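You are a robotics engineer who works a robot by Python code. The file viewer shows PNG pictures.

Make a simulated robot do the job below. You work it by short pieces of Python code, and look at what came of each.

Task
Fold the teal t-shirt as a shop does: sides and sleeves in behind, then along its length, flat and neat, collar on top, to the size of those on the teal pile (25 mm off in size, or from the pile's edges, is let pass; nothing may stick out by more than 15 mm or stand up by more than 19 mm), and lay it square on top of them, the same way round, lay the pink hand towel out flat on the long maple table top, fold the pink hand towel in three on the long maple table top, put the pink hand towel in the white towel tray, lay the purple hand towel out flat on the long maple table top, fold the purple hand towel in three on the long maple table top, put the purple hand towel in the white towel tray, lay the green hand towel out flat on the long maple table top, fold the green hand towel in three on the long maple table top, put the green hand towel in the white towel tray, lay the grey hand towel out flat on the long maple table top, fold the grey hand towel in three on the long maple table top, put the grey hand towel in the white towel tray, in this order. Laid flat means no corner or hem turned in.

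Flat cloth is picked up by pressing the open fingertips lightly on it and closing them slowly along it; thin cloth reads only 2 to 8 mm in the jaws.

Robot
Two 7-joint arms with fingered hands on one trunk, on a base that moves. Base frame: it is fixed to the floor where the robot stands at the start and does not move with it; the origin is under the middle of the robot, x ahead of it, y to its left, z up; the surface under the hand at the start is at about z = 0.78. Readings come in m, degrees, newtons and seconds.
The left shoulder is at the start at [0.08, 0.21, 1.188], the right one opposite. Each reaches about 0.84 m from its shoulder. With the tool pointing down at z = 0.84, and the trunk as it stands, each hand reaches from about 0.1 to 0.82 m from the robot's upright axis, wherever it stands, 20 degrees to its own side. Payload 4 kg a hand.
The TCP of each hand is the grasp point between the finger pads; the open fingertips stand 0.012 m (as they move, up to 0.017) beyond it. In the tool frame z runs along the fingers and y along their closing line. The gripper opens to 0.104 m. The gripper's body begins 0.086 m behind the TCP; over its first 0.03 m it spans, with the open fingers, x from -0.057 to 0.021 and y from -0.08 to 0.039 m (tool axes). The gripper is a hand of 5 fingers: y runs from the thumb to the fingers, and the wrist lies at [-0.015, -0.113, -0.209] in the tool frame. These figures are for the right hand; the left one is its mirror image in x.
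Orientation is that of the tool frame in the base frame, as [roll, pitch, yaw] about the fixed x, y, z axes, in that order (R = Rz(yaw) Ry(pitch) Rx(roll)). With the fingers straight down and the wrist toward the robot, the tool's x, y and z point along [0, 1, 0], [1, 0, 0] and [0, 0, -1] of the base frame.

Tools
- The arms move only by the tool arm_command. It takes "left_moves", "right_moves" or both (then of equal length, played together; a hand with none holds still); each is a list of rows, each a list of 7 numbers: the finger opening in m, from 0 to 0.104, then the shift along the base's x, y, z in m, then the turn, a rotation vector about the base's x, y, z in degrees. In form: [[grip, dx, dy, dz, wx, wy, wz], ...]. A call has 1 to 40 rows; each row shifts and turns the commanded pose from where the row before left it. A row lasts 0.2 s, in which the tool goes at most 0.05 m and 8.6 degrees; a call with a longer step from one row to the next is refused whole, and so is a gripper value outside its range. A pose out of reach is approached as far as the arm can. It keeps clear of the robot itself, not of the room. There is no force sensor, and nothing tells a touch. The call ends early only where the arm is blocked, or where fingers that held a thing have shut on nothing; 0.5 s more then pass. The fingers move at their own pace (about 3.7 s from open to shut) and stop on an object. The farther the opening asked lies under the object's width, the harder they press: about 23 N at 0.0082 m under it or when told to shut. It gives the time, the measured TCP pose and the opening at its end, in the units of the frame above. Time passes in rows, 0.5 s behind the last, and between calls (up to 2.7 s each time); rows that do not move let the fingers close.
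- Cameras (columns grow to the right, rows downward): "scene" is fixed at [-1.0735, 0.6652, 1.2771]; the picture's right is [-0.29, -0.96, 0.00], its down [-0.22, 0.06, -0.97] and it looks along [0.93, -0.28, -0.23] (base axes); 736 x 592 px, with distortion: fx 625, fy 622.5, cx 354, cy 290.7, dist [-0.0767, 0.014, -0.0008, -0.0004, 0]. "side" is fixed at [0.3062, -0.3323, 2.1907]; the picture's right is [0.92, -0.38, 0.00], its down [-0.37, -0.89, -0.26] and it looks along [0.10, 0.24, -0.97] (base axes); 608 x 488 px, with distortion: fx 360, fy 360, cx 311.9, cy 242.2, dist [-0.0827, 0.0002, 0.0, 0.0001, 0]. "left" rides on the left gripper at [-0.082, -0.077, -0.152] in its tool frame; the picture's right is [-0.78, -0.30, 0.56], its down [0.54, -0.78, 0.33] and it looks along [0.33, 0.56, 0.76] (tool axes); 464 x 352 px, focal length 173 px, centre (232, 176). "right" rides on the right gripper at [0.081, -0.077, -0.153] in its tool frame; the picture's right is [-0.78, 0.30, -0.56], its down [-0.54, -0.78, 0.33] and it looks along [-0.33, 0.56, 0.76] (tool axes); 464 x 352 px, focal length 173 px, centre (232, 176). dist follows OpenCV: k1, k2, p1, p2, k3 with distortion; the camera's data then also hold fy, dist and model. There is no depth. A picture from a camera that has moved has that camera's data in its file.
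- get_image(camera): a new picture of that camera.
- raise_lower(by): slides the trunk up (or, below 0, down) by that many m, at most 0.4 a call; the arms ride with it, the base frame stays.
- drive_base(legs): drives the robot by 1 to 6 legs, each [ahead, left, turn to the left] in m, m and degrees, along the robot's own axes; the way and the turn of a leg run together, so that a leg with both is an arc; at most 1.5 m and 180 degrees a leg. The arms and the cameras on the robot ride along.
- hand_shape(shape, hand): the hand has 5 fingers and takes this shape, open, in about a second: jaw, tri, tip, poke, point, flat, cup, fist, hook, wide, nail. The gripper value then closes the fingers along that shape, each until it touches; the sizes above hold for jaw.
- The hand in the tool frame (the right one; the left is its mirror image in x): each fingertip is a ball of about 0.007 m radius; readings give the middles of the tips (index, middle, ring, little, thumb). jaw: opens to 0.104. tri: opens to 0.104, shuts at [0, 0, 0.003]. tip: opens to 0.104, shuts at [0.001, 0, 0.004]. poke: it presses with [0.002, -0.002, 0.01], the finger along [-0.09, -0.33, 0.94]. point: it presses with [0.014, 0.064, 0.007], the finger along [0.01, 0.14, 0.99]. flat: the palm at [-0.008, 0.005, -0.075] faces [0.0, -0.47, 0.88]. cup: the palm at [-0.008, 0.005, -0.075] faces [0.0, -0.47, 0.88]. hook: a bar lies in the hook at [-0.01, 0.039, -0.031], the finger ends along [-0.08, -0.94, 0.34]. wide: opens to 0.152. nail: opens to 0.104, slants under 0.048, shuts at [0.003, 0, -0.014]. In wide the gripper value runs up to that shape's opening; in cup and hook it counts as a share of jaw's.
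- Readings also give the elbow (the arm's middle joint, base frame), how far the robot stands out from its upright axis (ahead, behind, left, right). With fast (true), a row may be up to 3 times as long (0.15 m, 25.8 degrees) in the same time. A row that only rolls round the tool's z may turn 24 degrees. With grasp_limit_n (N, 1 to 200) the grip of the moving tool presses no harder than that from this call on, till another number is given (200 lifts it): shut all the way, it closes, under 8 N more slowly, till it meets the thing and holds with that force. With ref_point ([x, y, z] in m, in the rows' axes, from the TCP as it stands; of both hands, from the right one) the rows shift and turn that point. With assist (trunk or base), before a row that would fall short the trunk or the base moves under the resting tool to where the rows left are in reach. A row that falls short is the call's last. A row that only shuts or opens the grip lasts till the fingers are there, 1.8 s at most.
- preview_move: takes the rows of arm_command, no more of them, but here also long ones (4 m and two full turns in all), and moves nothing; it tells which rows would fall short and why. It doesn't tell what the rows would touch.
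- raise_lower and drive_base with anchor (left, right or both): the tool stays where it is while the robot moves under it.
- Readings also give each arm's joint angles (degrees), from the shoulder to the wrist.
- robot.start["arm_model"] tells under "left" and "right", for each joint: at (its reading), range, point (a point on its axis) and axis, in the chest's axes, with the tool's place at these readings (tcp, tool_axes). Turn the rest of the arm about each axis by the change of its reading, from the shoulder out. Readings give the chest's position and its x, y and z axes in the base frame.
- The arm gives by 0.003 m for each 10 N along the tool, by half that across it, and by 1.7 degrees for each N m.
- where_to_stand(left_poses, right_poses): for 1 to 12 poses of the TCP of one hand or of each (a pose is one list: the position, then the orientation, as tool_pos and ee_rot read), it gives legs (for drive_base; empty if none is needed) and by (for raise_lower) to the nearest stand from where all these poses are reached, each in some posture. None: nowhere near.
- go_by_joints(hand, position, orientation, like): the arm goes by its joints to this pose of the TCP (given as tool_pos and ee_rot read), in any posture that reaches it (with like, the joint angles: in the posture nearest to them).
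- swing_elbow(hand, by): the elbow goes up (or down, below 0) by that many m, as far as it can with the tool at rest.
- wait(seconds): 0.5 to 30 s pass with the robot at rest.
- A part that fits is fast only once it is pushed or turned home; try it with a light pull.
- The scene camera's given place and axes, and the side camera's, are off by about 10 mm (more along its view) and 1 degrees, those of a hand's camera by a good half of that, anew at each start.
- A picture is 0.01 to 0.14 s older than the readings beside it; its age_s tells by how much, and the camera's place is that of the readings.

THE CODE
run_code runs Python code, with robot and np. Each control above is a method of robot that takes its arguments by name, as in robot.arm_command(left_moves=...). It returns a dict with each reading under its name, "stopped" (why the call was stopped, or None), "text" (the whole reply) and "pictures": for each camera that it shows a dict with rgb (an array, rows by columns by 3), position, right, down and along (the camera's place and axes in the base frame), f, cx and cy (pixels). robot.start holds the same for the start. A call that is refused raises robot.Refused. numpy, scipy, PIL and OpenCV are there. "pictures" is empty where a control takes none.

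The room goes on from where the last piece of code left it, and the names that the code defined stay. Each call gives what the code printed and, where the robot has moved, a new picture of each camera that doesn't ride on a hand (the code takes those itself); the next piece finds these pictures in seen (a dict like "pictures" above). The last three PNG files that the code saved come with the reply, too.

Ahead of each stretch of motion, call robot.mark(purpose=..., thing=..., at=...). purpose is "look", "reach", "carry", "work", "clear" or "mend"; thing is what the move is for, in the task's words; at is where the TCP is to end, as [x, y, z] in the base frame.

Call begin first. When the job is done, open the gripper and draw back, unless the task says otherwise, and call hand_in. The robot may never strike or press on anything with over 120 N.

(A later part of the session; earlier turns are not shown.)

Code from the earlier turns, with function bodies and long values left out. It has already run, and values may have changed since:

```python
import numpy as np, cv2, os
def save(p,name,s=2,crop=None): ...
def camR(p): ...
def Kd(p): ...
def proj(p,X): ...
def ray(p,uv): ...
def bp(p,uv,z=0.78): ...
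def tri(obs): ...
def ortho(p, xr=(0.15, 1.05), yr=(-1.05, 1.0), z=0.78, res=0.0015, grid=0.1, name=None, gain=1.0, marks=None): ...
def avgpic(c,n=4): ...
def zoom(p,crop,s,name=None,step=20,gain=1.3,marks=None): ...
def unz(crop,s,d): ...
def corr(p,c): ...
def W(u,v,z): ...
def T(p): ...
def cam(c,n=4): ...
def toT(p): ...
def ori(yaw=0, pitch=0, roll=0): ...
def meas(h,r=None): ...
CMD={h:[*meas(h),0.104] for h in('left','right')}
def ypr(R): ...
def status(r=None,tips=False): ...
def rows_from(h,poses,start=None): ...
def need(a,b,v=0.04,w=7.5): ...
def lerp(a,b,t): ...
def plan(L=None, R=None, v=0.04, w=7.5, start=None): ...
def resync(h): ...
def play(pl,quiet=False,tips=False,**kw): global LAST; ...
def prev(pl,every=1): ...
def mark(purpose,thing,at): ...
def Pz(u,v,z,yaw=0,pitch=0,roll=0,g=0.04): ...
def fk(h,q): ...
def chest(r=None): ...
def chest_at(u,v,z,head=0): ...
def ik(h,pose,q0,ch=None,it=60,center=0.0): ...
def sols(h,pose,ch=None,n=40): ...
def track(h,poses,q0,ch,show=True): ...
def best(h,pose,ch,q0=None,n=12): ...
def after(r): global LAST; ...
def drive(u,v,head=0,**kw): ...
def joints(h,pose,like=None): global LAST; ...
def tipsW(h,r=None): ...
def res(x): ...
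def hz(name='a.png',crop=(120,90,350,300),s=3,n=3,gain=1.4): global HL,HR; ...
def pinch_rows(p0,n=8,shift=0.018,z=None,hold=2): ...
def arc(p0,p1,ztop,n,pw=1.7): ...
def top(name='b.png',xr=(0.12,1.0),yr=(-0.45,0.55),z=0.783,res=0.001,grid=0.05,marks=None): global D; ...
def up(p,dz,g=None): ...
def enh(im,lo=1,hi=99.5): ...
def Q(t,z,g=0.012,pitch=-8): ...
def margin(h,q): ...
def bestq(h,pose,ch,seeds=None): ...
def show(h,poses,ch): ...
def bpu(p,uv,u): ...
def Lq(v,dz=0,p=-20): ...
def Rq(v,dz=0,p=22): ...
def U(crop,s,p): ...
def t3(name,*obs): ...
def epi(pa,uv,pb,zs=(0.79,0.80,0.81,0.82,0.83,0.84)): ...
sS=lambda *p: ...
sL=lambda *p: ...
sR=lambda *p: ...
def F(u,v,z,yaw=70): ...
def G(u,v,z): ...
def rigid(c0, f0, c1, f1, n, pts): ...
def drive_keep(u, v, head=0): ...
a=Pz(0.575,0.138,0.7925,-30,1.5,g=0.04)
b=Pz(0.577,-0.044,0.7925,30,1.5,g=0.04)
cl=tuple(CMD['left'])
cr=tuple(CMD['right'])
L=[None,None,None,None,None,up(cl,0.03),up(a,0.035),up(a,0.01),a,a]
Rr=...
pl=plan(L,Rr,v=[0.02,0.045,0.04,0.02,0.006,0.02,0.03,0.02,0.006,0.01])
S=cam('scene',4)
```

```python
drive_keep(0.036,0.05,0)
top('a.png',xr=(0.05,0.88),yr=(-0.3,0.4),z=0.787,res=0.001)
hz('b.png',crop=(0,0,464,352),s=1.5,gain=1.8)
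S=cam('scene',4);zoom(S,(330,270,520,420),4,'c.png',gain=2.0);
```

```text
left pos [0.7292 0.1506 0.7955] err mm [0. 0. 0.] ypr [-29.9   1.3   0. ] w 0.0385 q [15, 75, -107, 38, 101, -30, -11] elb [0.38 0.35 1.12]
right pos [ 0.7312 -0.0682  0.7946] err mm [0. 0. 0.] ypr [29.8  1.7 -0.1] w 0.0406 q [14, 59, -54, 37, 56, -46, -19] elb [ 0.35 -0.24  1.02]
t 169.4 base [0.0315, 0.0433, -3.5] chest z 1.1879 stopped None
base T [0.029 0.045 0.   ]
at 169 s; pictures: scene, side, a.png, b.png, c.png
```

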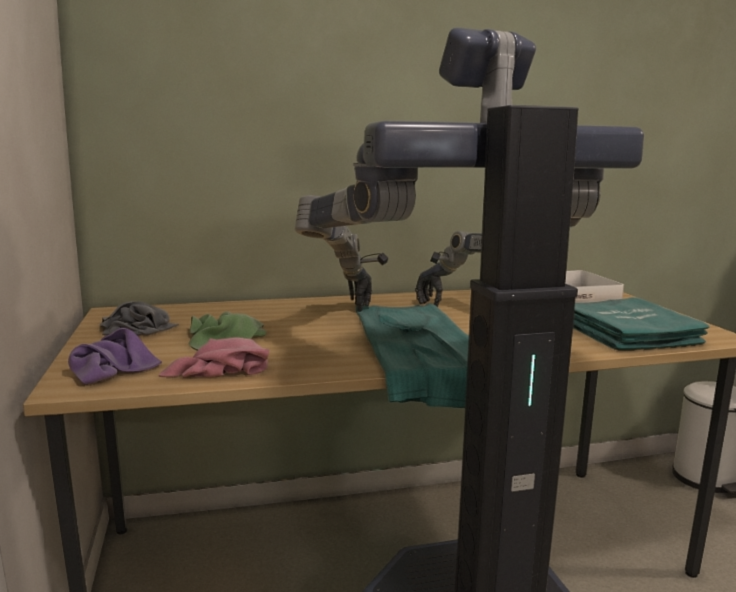

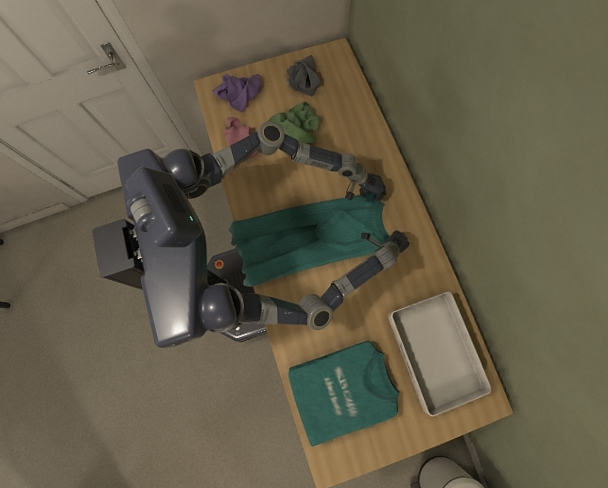

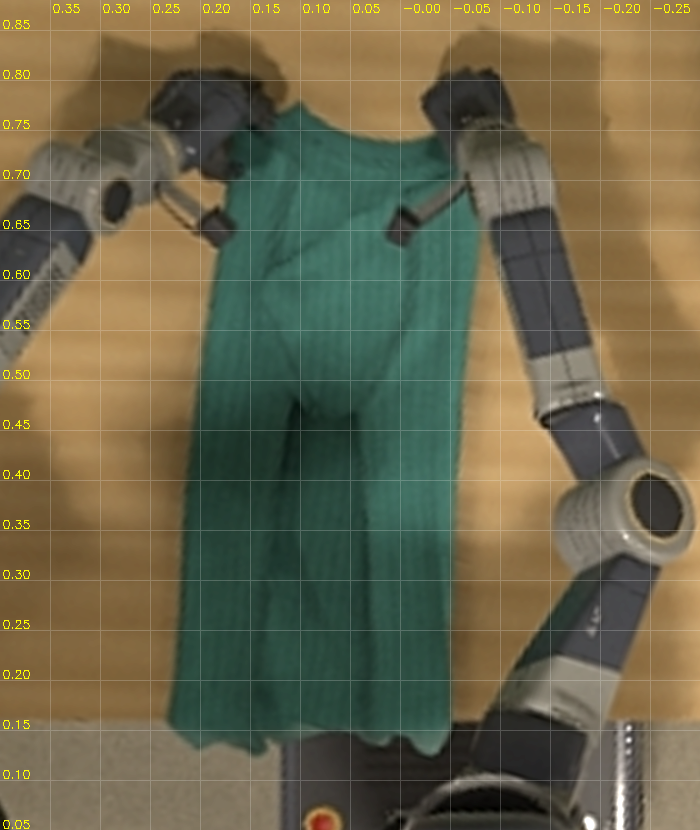

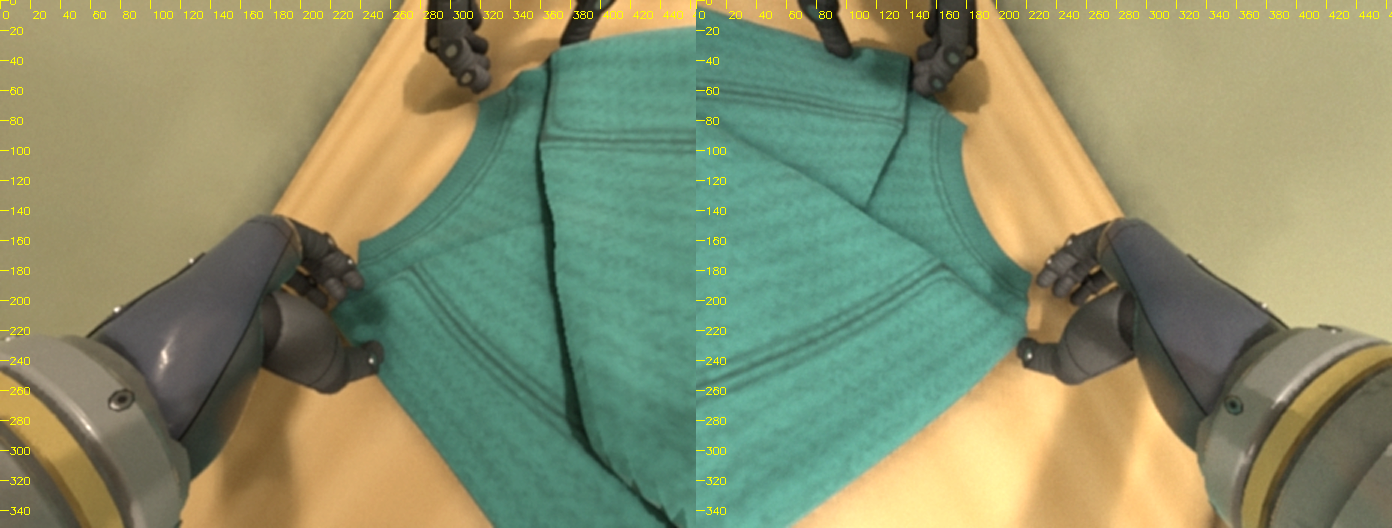

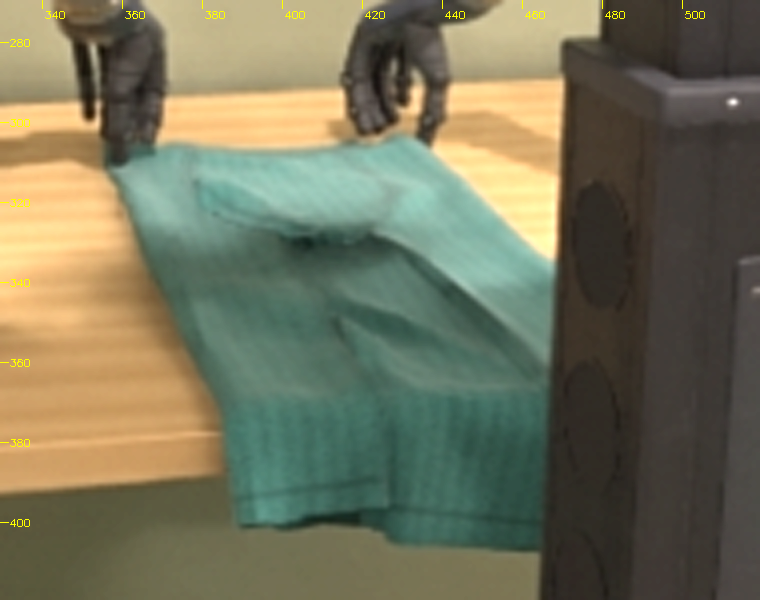

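```python
a=Pz(0.65,0.142,0.7915,-25,1.5,g=0.04);b=Pz(0.64,-0.038,0.7915,25,1.5,g=0.04)
mark('mend','teal t-shirt, draw the strip back',[0.69,-0.032,0.7915])
cl=tuple(CMD['left']);cr=tuple(CMD['right'])
L=[up(cl,0.03),up(a,0.03),up(a,0.008),a,a,Pz(0.677,0.152,0.7915,-25,1.5)]
Rr=[up(cr,0.03),up(b,0.03),up(b,0.008),b,b,Pz(0.688,-0.028,0.7915,25,1.5)]
r=play(plan(L,Rr,v=[0.02,0.035,0.02,0.005,0.01,0.005]))
top('a.png',xr=(0.05,0.88),yr=(-0.3,0.4),z=0.787,res=0.001)
S=cam('scene',4);zoom(S,(330,270,520,420),4,'c.png',gain=2.0);
```

```text
left pos [0.677  0.1522 0.7958] err mm [0.  0.2 4.3] ypr [-25.1   1.4   0.2] w 0.0392 q [22, 82, -120, 59, 80, -24, 27] elb [0.38 0.39 1.16]
right pos [ 0.6875 -0.0271  0.7955] err mm [-0.5  0.9  4. ] ypr [25.3  1.3  0.1] w 0.0399 q [16, 52, -59, 54, 41, -50, 3] elb [ 0.33 -0.24  1.  ]
t 173.9 base [0.0316, 0.0434, -3.5] chest z 1.1869 stopped None
at 174 s; pictures: scene, side, a.png, c.png
```

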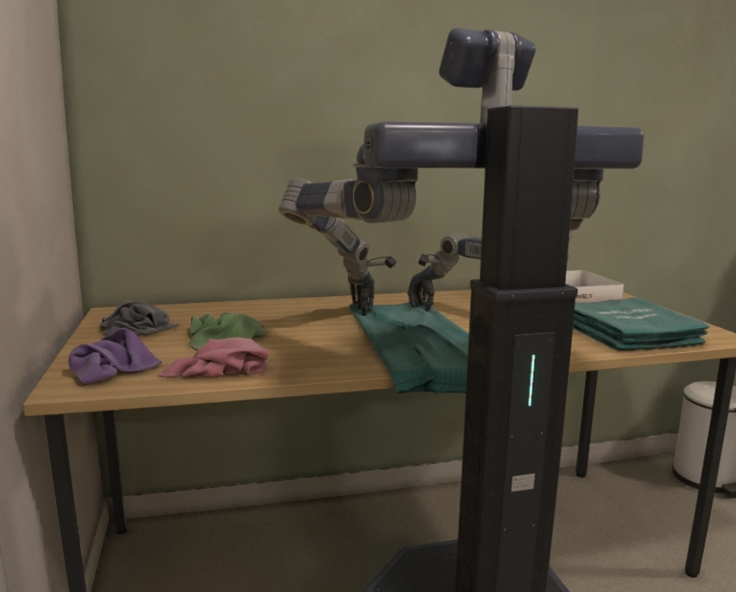

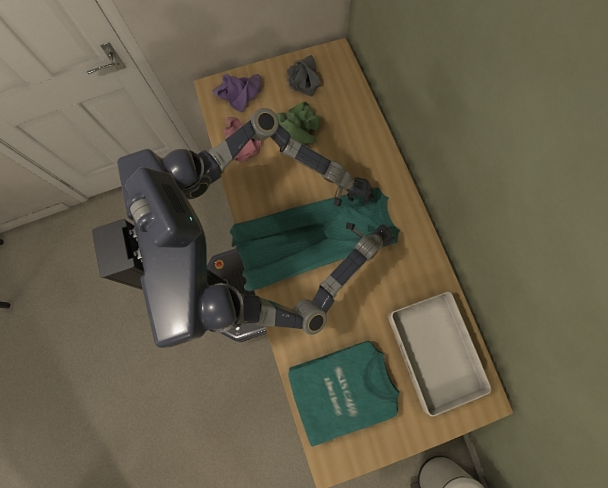

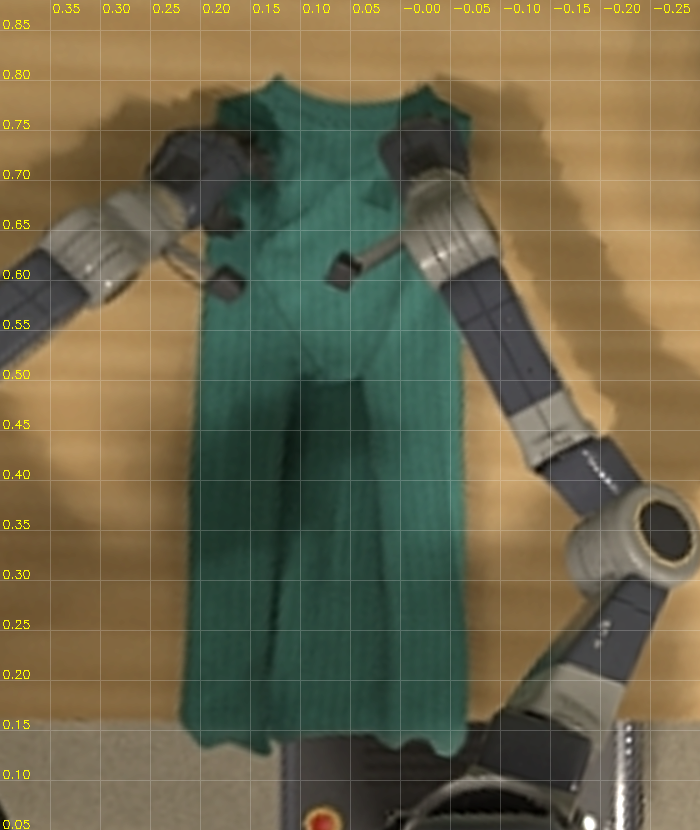

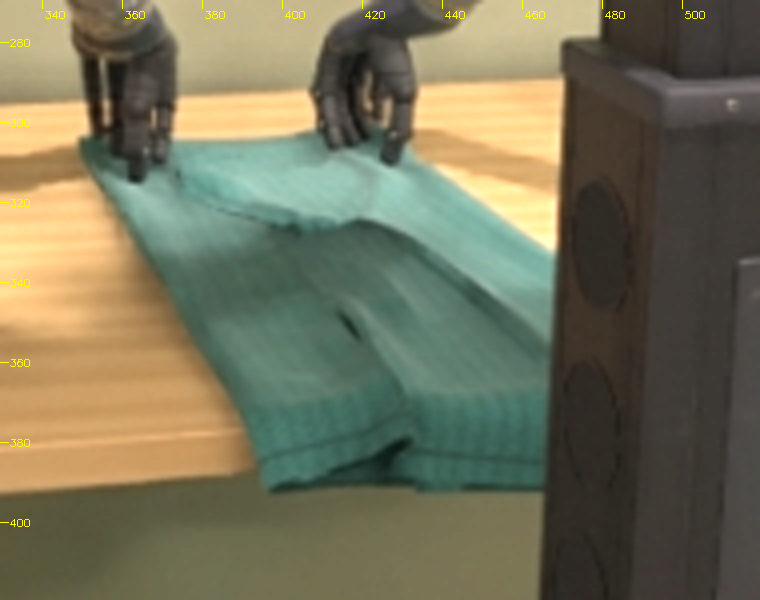

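```python
L=[Pz(0.685,0.153,0.7915,-25,1.5),Pz(0.685,0.153,0.83,-25,1.5),Pz(0.60,0.19,0.90,-10,10,g=0.085)]
Rr=[Pz(0.702,-0.027,0.7915,25,1.5),Pz(0.702,-0.027,0.83,25,1.5),Pz(0.60,-0.04,0.90,10,10,g=0.085)]
r=play(plan(L,Rr,v=[0.005,0.02,0.04]))
top('a.png',xr=(0.05,0.88),yr=(-0.3,0.4),z=0.787,res=0.001)
def LP(u,z,p,g=0,v=0.188,ro=-10,yaw=0): return Pz(u,v,z,yaw,p,ro,g)
def RP(u,z,p,g=0,v=-0.036,ro=10,yaw=0): return Pz(u,v,z,yaw,p,ro,g)
for bu in(-0.30,-0.38,-0.45):
    print(bu); ch=chest_at(bu,0.075,1.187)
    show('left',[LP(0.09,0.775,60),LP(0.165,0.778,60),LP(0.17,0.88,50),LP(0.25,0.98,35)],ch)
for bu in(-0.1,0.0):
    print(bu); ch=chest_at(bu,0.075,1.187)
    show('left',[LP(0.25,0.98,35),LP(0.38,1.05,15),LP(0.51,1.045,0)],ch)
ch=chest_at(0.135,0.075,1.187);show('left',[LP(0.51,1.045,0),LP(0.64,0.96,-15),LP(0.75,0.815,-30),LP(0.80,0.815,-20)],ch)
```

```text
left pos [0.5998 0.1899 0.9037] err mm [-0.2 -0.1  3.7] ypr [-9.9 10.1 -0. ] w 0.084 q [42, 92, -113, 99, 38, -44, 78] elb [0.32 0.47 1.21]
right pos [ 0.5998 -0.0405  0.9018] err mm [-0.2 -0.5  1.8] ypr [10.2 10.  -0.2] w 0.0854 q [31, 42, -63, 97, 15, -73, 32] elb [ 0.27 -0.28  0.96]
t 177.6 base [0.0316, 0.0433, -3.5] chest z 1.187 stopped None
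-0.3
   l [0.09 0.19 0.78] m -97 [  57   32 -146   79  -86  -86  131] elb [-0.14  0.44  0.94]
   l [0.16 0.19 0.78] m 2 [  72   35 -145   79  -95  -68  141] elb [-0.18  0.46  0.95]
   l [0.17 0.19 0.88] m 8 [  75   47 -139  110  -68  -57  115] elb [-0.18  0.51  0.99]
   l [0.25 0.19 0.98] m 32 [ 56  46 -90 115  -5 -56  62] elb [-0.12  0.47  0.98]
-0.38
   l [0.09 0.19 0.78] m 3 [  73   34 -144   78  -97  -66  142] elb [-0.26  0.46  0.95]
   l [0.16 0.19 0.78] m 25 [  64   28 -121   69 -105  -52  147] elb [-0.25  0.43  0.93]
   l [0.17 0.19 0.88] m 30 [  77   29 -116   98  -66  -31  101] elb [-0.29  0.44  0.93]
   l [0.25 0.19 0.98] m 48 [ 43  49 -76  99   1 -49  57] elb [-0.15  0.45  0.99]
-0.45
   l [0.09 0.19 0.78] m 24 [  66   27 -122   69 -106  -52  148] elb [-0.33  0.42  0.93]
   l [0.16 0.19 0.78] m 55 [ 31  12 -53  57  27  34  -9] elb [-0.33  0.32  0.89]
   l [0.17 0.19 0.88] m 60 [ 47  14 -67  86 -57 -12  76] elb [-0.34  0.34  0.9 ]
   l [0.25 0.19 0.98] m 65 [ 32  53 -67  82   6 -41  53] elb [-0.18  0.42  1.  ]
-0.1
   l [0.25 0.19 0.98] m -8 [  61   64 -143  146  -40  -90  102] elb [0.1  0.53 1.07]
   l [0.38 0.19 1.05] m 23 [ 48  72 -72 124  40 -85  66] elb [0.16 0.51 1.09]
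   l [0.51 0.19 1.04] m 39 [ 33  84 -71  82  61 -76  50] elb [0.22 0.46 1.15]
0.0
   l [0.25 0.19 0.98] m -79 [  45   39 -146  146  -55 -114   82] elb [0.21 0.43 0.96]
   l [0.38 0.19 1.05] m 3 [ 52  83 -75 144  45 -92  85] elb [0.24 0.53 1.14]
   l [0.51 0.19 1.04] m 35 [ 44  87 -75 106  64 -80  64] elb [0.28 0.5  1.17]
   l [0.51 0.19 1.04] m 13 [ 52  90 -71 134  68 -89  82] elb [0.38 0.53 1.18]
   l [0.64 0.19 0.96] m 36 [ 41  81 -82  96  68 -79  59] elb [0.42 0.49 1.14]
   l [0.75 0.19 0.82] m 33 [ 13  71 -79  35  76 -71  26] elb [0.48 0.37 1.09]
   l [0.8  0.19 0.82] m 28 [ 10  72 -77  30  72 -61  23] elb [0.49 0.35 1.09]
at 178 s; pictures: scene, side, a.png
```

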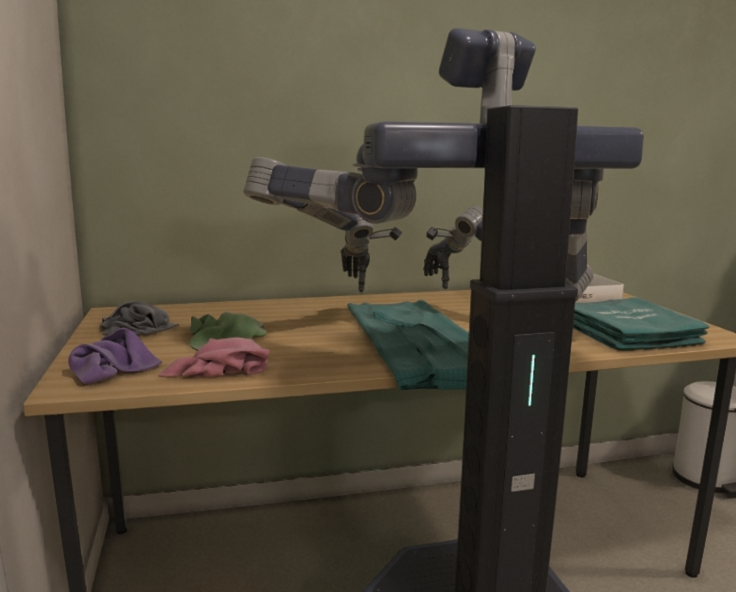

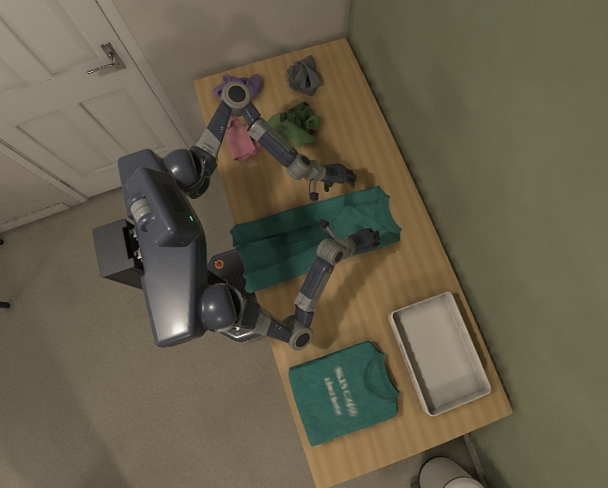

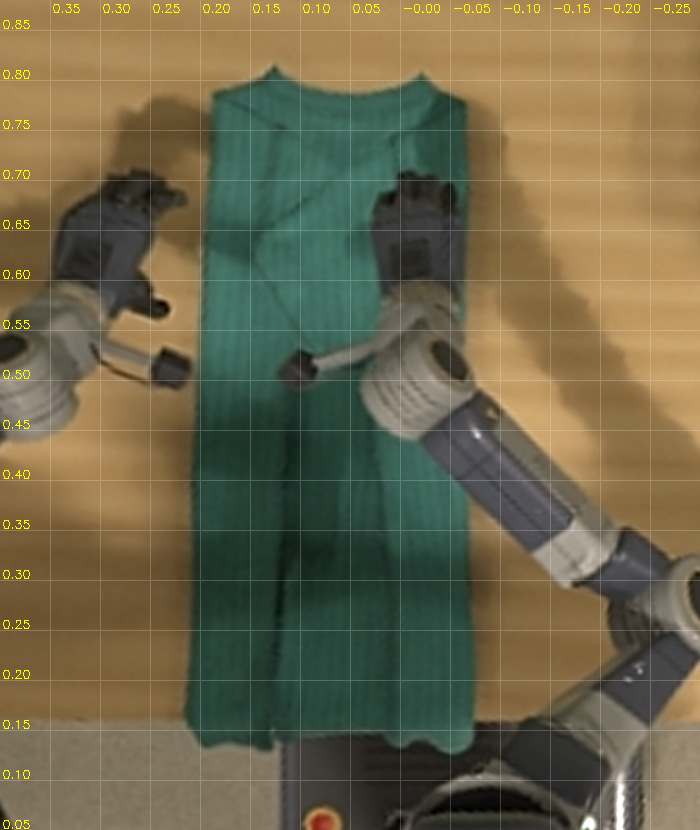

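```python
mark('reach','teal t-shirt, hem corners',[0.11,-0.04,0.78])
drive(-0.43,0.072,0)
vL,vR=0.184,-0.042
L=[LP(0.10,0.86,35,0.085,vL),LP(0.09,0.79,56,0.085,vL),LP(0.11,0.778,60,0.085,vL)]
Rr=[RP(0.10,0.86,35,0.085,vR),RP(0.09,0.79,56,0.085,vR),RP(0.11,0.778,60,0.085,vR)]
pl=plan(L,Rr,v=[0.03,0.03,0.015])
r=prev(pl)
if 'every row' in r['text']:
    r=play(pl,tips=True)
    hz('b.png',crop=(100,60,400,300),s=2.5,gain=1.8)
    S=cam('scene',4);zoom(S,(340,300,540,450),5,'c.png',gain=2.0);
```

```text
left pos [0.1442 0.2185 0.9042] err mm [0. 0. 0.] ypr [-9.8 10.2  0. ] w 0.084 q [42, 92, -113, 99, 38, -43, 78] elb [-0.13  0.5   1.21]
right pos [ 0.1452 -0.0113  0.9026] err mm [0. 0. 0.] ypr [10.4 10.1 -0.2] w 0.0854 q [31, 42, -63, 97, 16, -72, 32] elb [-0.19 -0.25  0.96]
t 180.2 base [-0.4192, 0.102, -3.3] chest z 1.187 stopped None
base T [-0.425  0.075  0.   ]
9 rows, every 1 : every row is in reach
left fingertips at the last pose, as now bent (base frame): [[0.15, 0.168, 0.818], [0.154, 0.185, 0.817], [0.155, 0.202, 0.817], [0.145, 0.22, 0.824], [0.101, 0.177, 0.732]]
right fingertips at the last pose, as now bent (base frame): [[0.136, -0.045, 0.818], [0.138, -0.062, 0.817], [0.137, -0.079, 0.817], [0.124, -0.095, 0.823], [0.086, -0.048, 0.731]]
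left pos [0.1132 0.1844 0.7772] err mm [ 3.2  0.4 -0.8] ypr [-0.4 60.  -9.6] w 0.0843 q [51, 39, -130, 71, -85, -66, 144] elb [-0.23  0.45  0.96]
   tips [[-0.0059, 0.0494, 0.0043], [0.0111, 0.0493, 0.0043], [0.0286, 0.0498, 0.0008], [0.0426, 0.0501, -0.0151], [-0.0001, -0.0502, 0.0031]] low z [0.8114 0.8099 0.8106 0.8175 0.7252]
right pos [ 0.112  -0.0425  0.777 ] err mm [ 2.  -0.5 -1. ] ypr [ 0.2 59.7 10. ] w 0.0854 q [-14, -7, 3, 72, 5, 32, 0] elb [-0.4  -0.15  0.89]
   tips [[0.0058, 0.0494, 0.0041], [-0.0116, 0.0495, 0.0039], [-0.028, 0.0501, 0.0009], [-0.0414, 0.05, -0.0154], [0.0001, -0.0506, 0.0026]] low z [0.8111 0.8098 0.8104 0.8172 0.725 ]
t 184.2 base [-0.4191, 0.102, -3.3] chest z 1.1873 stopped None
at 184 s; pictures: scene, side, b.png, c.png
```

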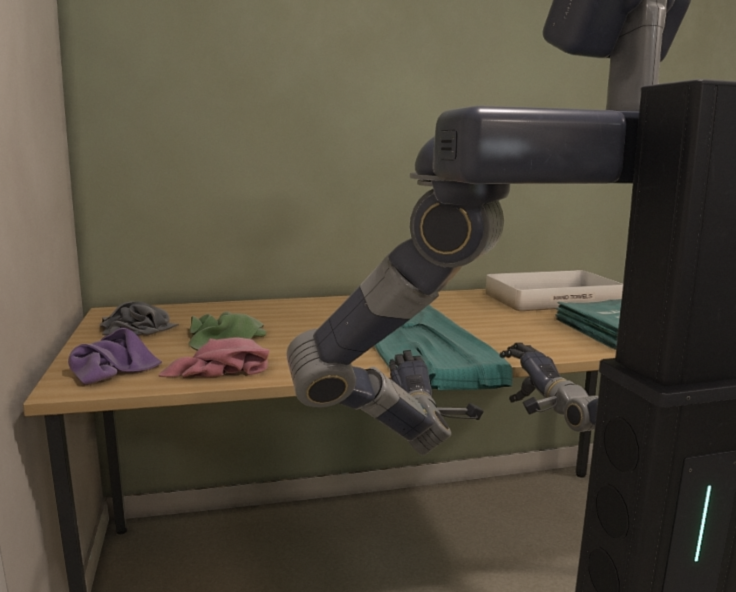

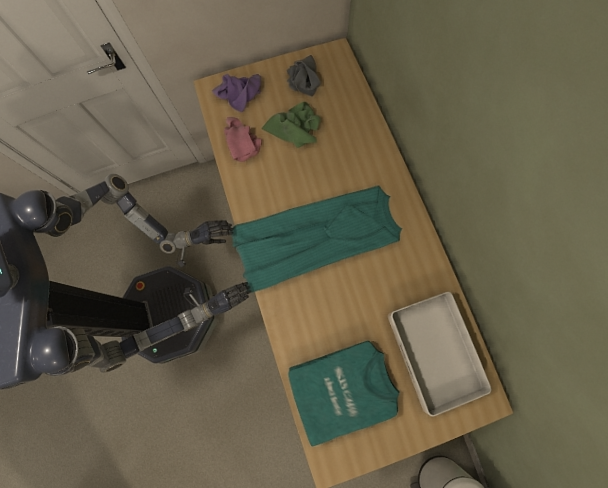

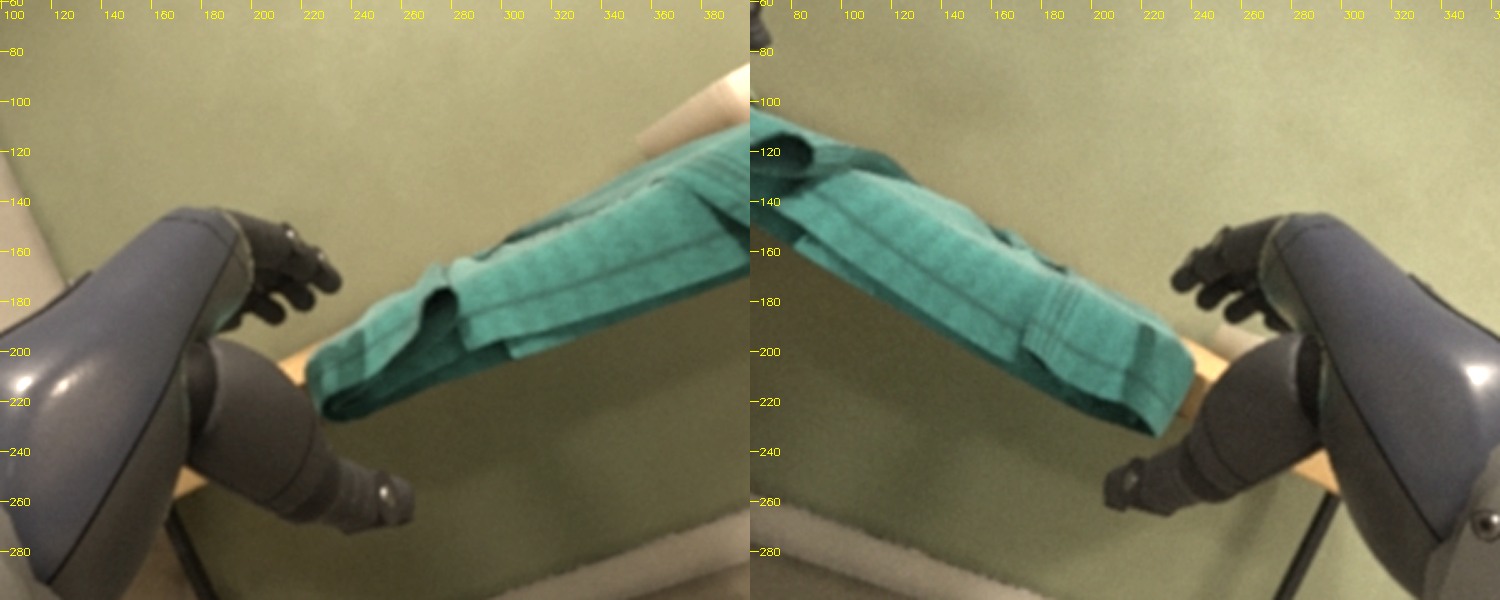

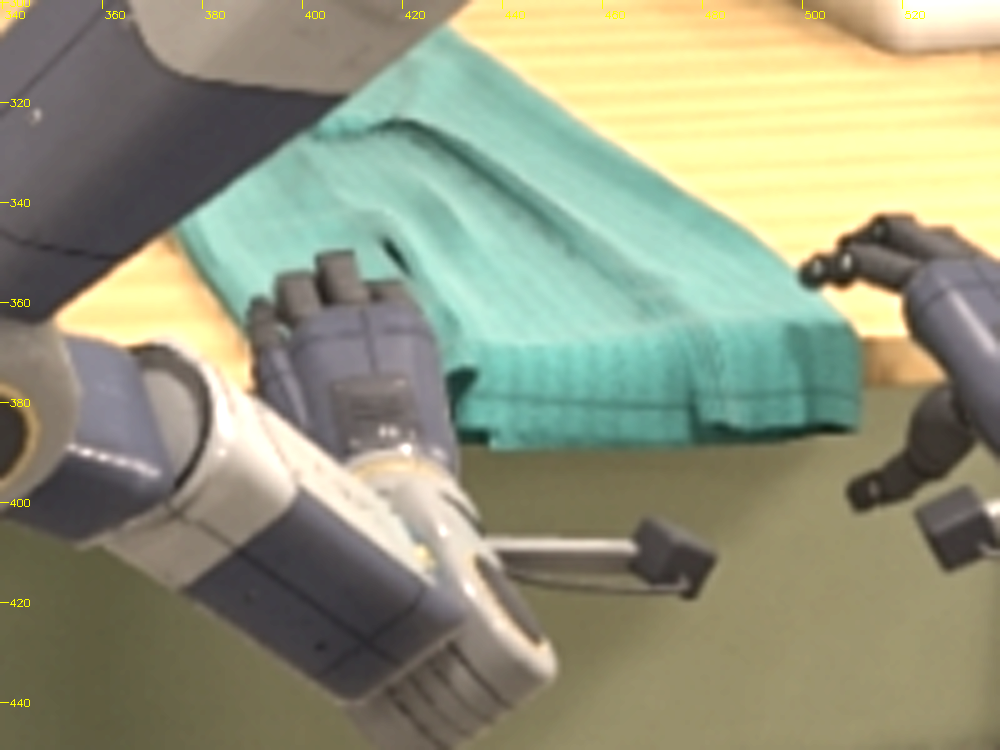

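```python
HL=cam('left',6);HR=cam('right',6);S=cam('scene',6)
sS=lambda *p:(S,U((340,300),5,p)); sL=lambda *p:(HL,U((100,60),2.5,p)); sR=lambda *p:(HR,U((64,60),2.5,(p[0]-750,p[1])))
t3('step front layer',sS(491,447),sL(513,358),sR(795,248))
t3('right corner',sS(859,432),sR(1155,436))
t3('right flap inner corner',sS(697,412),sR(1025,347))
t3('left flap top',sL(440,288),sR(795,136))
zoom(HL,(190,150,330,280),5,'a.png',gain=2.2,marks=proj(toT(HL),[[0.159,v,0.78] for v in(0.22,0.24,0.26)]+[[0.159,v,0.755] for v in(0.24,0.26)]+[[0.145,0.184,0.748],[0.145,0.21,0.748]]))
zoom(HR,(134,150,274,280),5,'b.png',gain=2.2,marks=proj(toT(HR),[[0.159,v,0.78] for v in(-0.08,-0.10,-0.12)]+[[0.159,v,0.755] for v in(-0.08,-0.10)]+[[0.145,-0.042,0.748]]))
top('c.png',xr=(0.05,0.88),yr=(-0.3,0.4),z=0.787,res=0.001);
```

```text
step front layer [0.138 0.12  0.747] [[-0.1, -0.8], [1.1, 0.5], [-1.3, 0.4]]
right corner [ 0.122 -0.054  0.743] [[0.4, -0.4], [-0.9, 0.4]]
right flap inner corner [0.145 0.017 0.75 ] [[0.1, -0.2], [-0.3, 0.2]]
left flap top [0.128 0.134 0.79 ] [[-0.0, -0.0], [-0.0, 0.0]]
at 184 s; pictures: a.png, b.png, c.png
```

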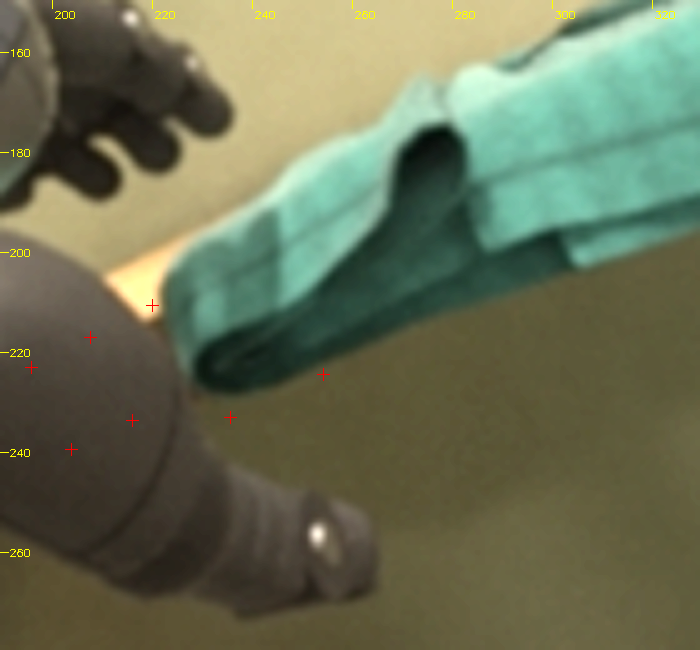

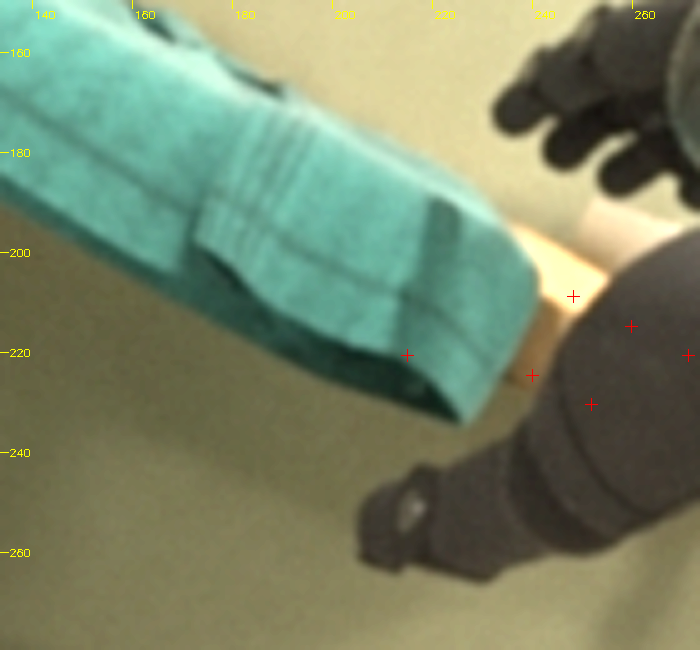

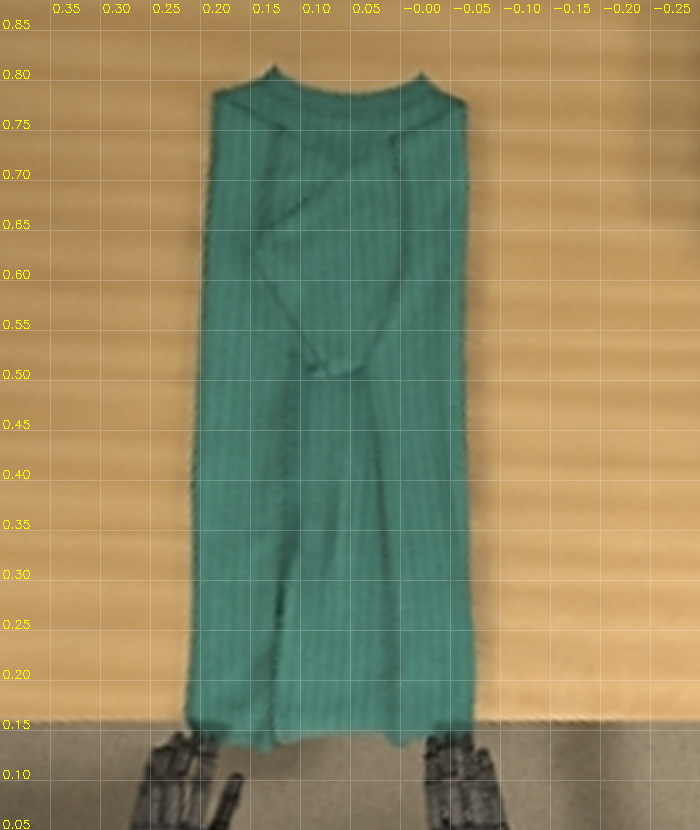

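```python
def by_thumb(u,v,z,g,R):
    return (np.array([u,v,z])-R@np.array([0,-(g/2+0.007),0.003]),R,g)
def edge_grip(v,R,zlow=0.729,dz=0.0):
    pts=[(0.125,zlow,0.085),(0.142,zlow,0.085),(0.155,zlow+0.001,0.08),(0.157,min(zlow+0.007,0.738),0.075),(0.155,0.743,0.07),(0.1495,0.750,0.065),(0.148,0.758,0.06),(0.147,0.766,0.055),(0.146,0.773,0.05),(0.145,0.778+dz,0.045),(0.144,0.781+dz,0.04)]
    pts+=[(0.143,0.782+dz,g) for g in np.arange(0.035,-0.001,-0.005)]
    out=[by_thumb(u,v,z,max(0,g),R) for u,z,g in pts]
    return out+[out[-1]]*2
for h in CMD: resync(h)
pl={'left':edge_grip(0.184,ori(0,60,-10)),'right':edge_grip(-0.042,ori(0,60,10))}
mark('reach','teal t-shirt, hem corners',pl['right'][-1][0])
r=play(pl,tips=True)
hz('b.png',crop=(130,100,350,280),s=3.2,gain=1.8)
S=cam('scene',4);zoom(S,(340,300,540,450),5,'c.png',gain=2.0);
```

```text
left pos [0.1442 0.1843 0.7897] err mm [ 0.2 -0.3  0.2] ypr [  0.3  59.9 -10.6] w 0.0 q [47, 40, -124, 69, -83, -62, 145] elb [-0.22  0.44  0.96]
   tips [[-0.0065, 0.0056, 0.005], [0.0122, 0.005, 0.0064], [0.0284, 0.0018, 0.0003], [0.0433, 0.0016, -0.0123], [0.0007, -0.01, 0.0037]] low z [0.7857 0.7827 0.7815 0.7862 0.7722]
right pos [ 0.1448 -0.0424  0.7897] err mm [0.8 0.1 0.2] ypr [ 0.3 60.2  9.7] w 0.0 q [-14, -1, 5, 69, 2, 30, 3] elb [-0.37 -0.14  0.89]
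   tips [[0.0057, 0.0038, 0.0042], [-0.0123, 0.0043, 0.0046], [-0.0272, 0.0006, -0.0005], [-0.0416, 0.0021, -0.0114], [0.0004, -0.013, 0.0051]] low z [0.7844 0.7832 0.7812 0.7866 0.769 ]
t 188.9 base [-0.4191, 0.102, -3.3] chest z 1.1874 stopped None
at 189 s; pictures: scene, side, b.png, c.png
```

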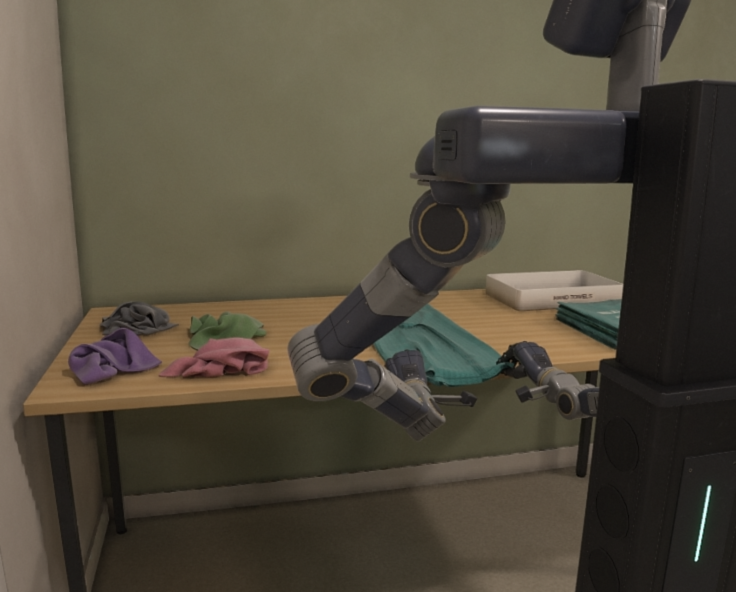

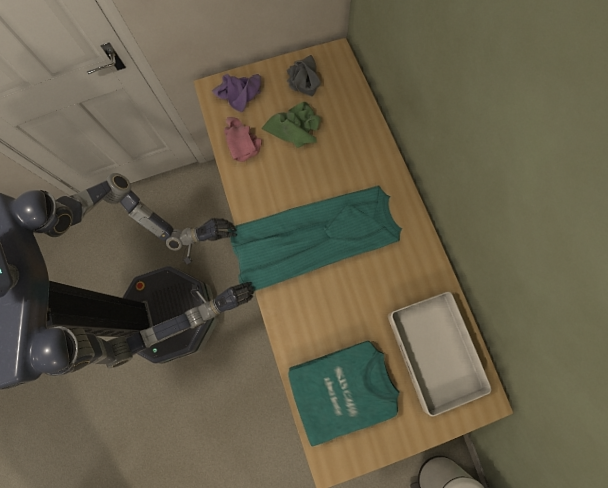

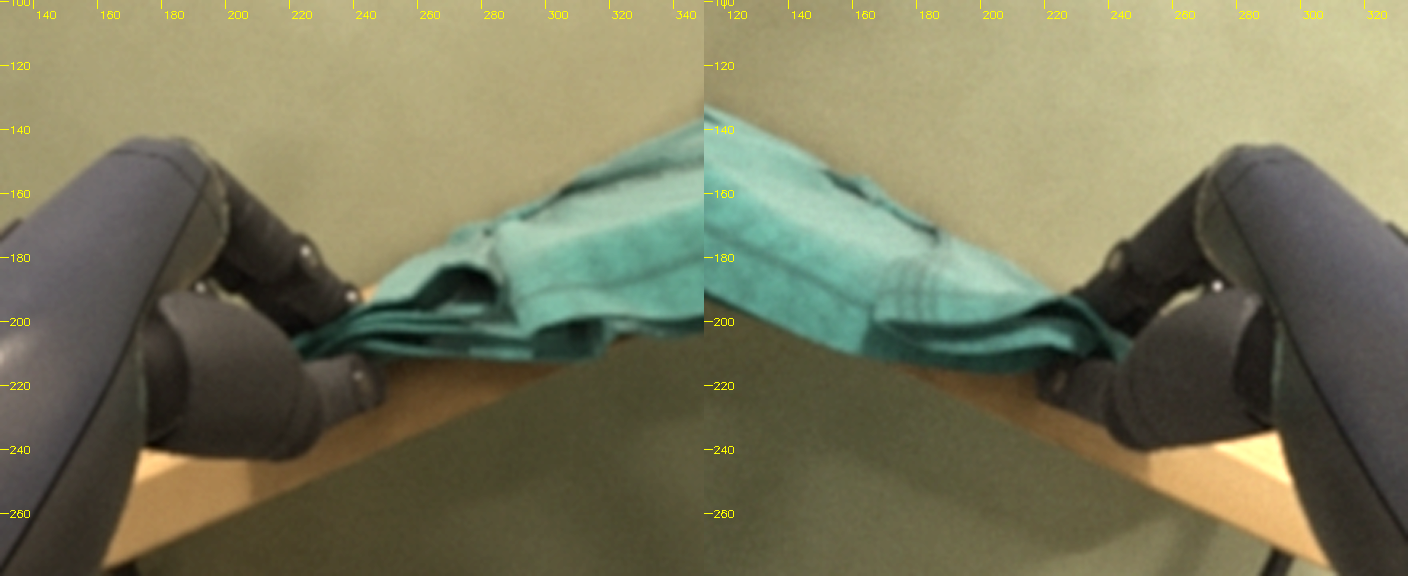

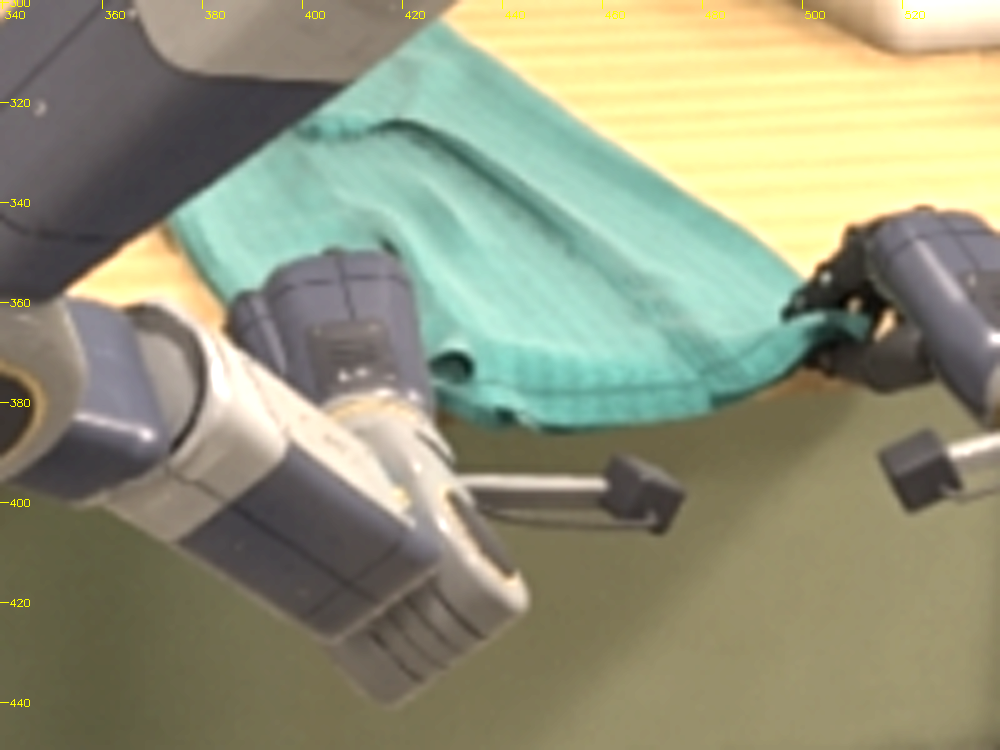

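```python
mark('work','teal t-shirt, fold along its length',[0.737,-0.05,0.82])
L=[LP(0.15,0.83,56,v=0.184),LP(0.175,0.90,48,v=0.183),LP(0.22,0.97,38,v=0.182),LP(0.28,1.03,25,v=0.18)]
Rr=[RP(0.15,0.83,56,v=-0.042),RP(0.175,0.90,48,v=-0.043),RP(0.22,0.97,38,v=-0.044),RP(0.28,1.03,25,v=-0.045)]
pl=plan(L,Rr,v=[0.015,0.025,0.03,0.03])
r=play(pl)
if not r['stopped']:
    hz('b.png',crop=(0,0,464,352),s=1.5,gain=1.8)
    S=cam('scene',4);zoom(S,(320,170,560,400),4,'c.png',gain=2.0)
```

```text
left pos [0.2797 0.1799 1.0287] err mm [-0.3 -0.1 -1.3] ypr [  0.1  25.2 -10.1] w 0.0 q [32, 92, -97, 80, 37, -42, 78] elb [-0.1   0.46  1.2 ]
right pos [ 0.2806 -0.0457  1.0293] err mm [ 0.6 -0.7 -0.7] ypr [-0.1 25.1  9.8] w 0.0 q [-9, 48, 6, 80, 2, -65, 4] elb [-0.14 -0.1   0.97]
t 193.0 base [-0.4191, 0.102, -3.3] chest z 1.1872 stopped None
at 193 s; pictures: scene, side, b.png, c.png
```

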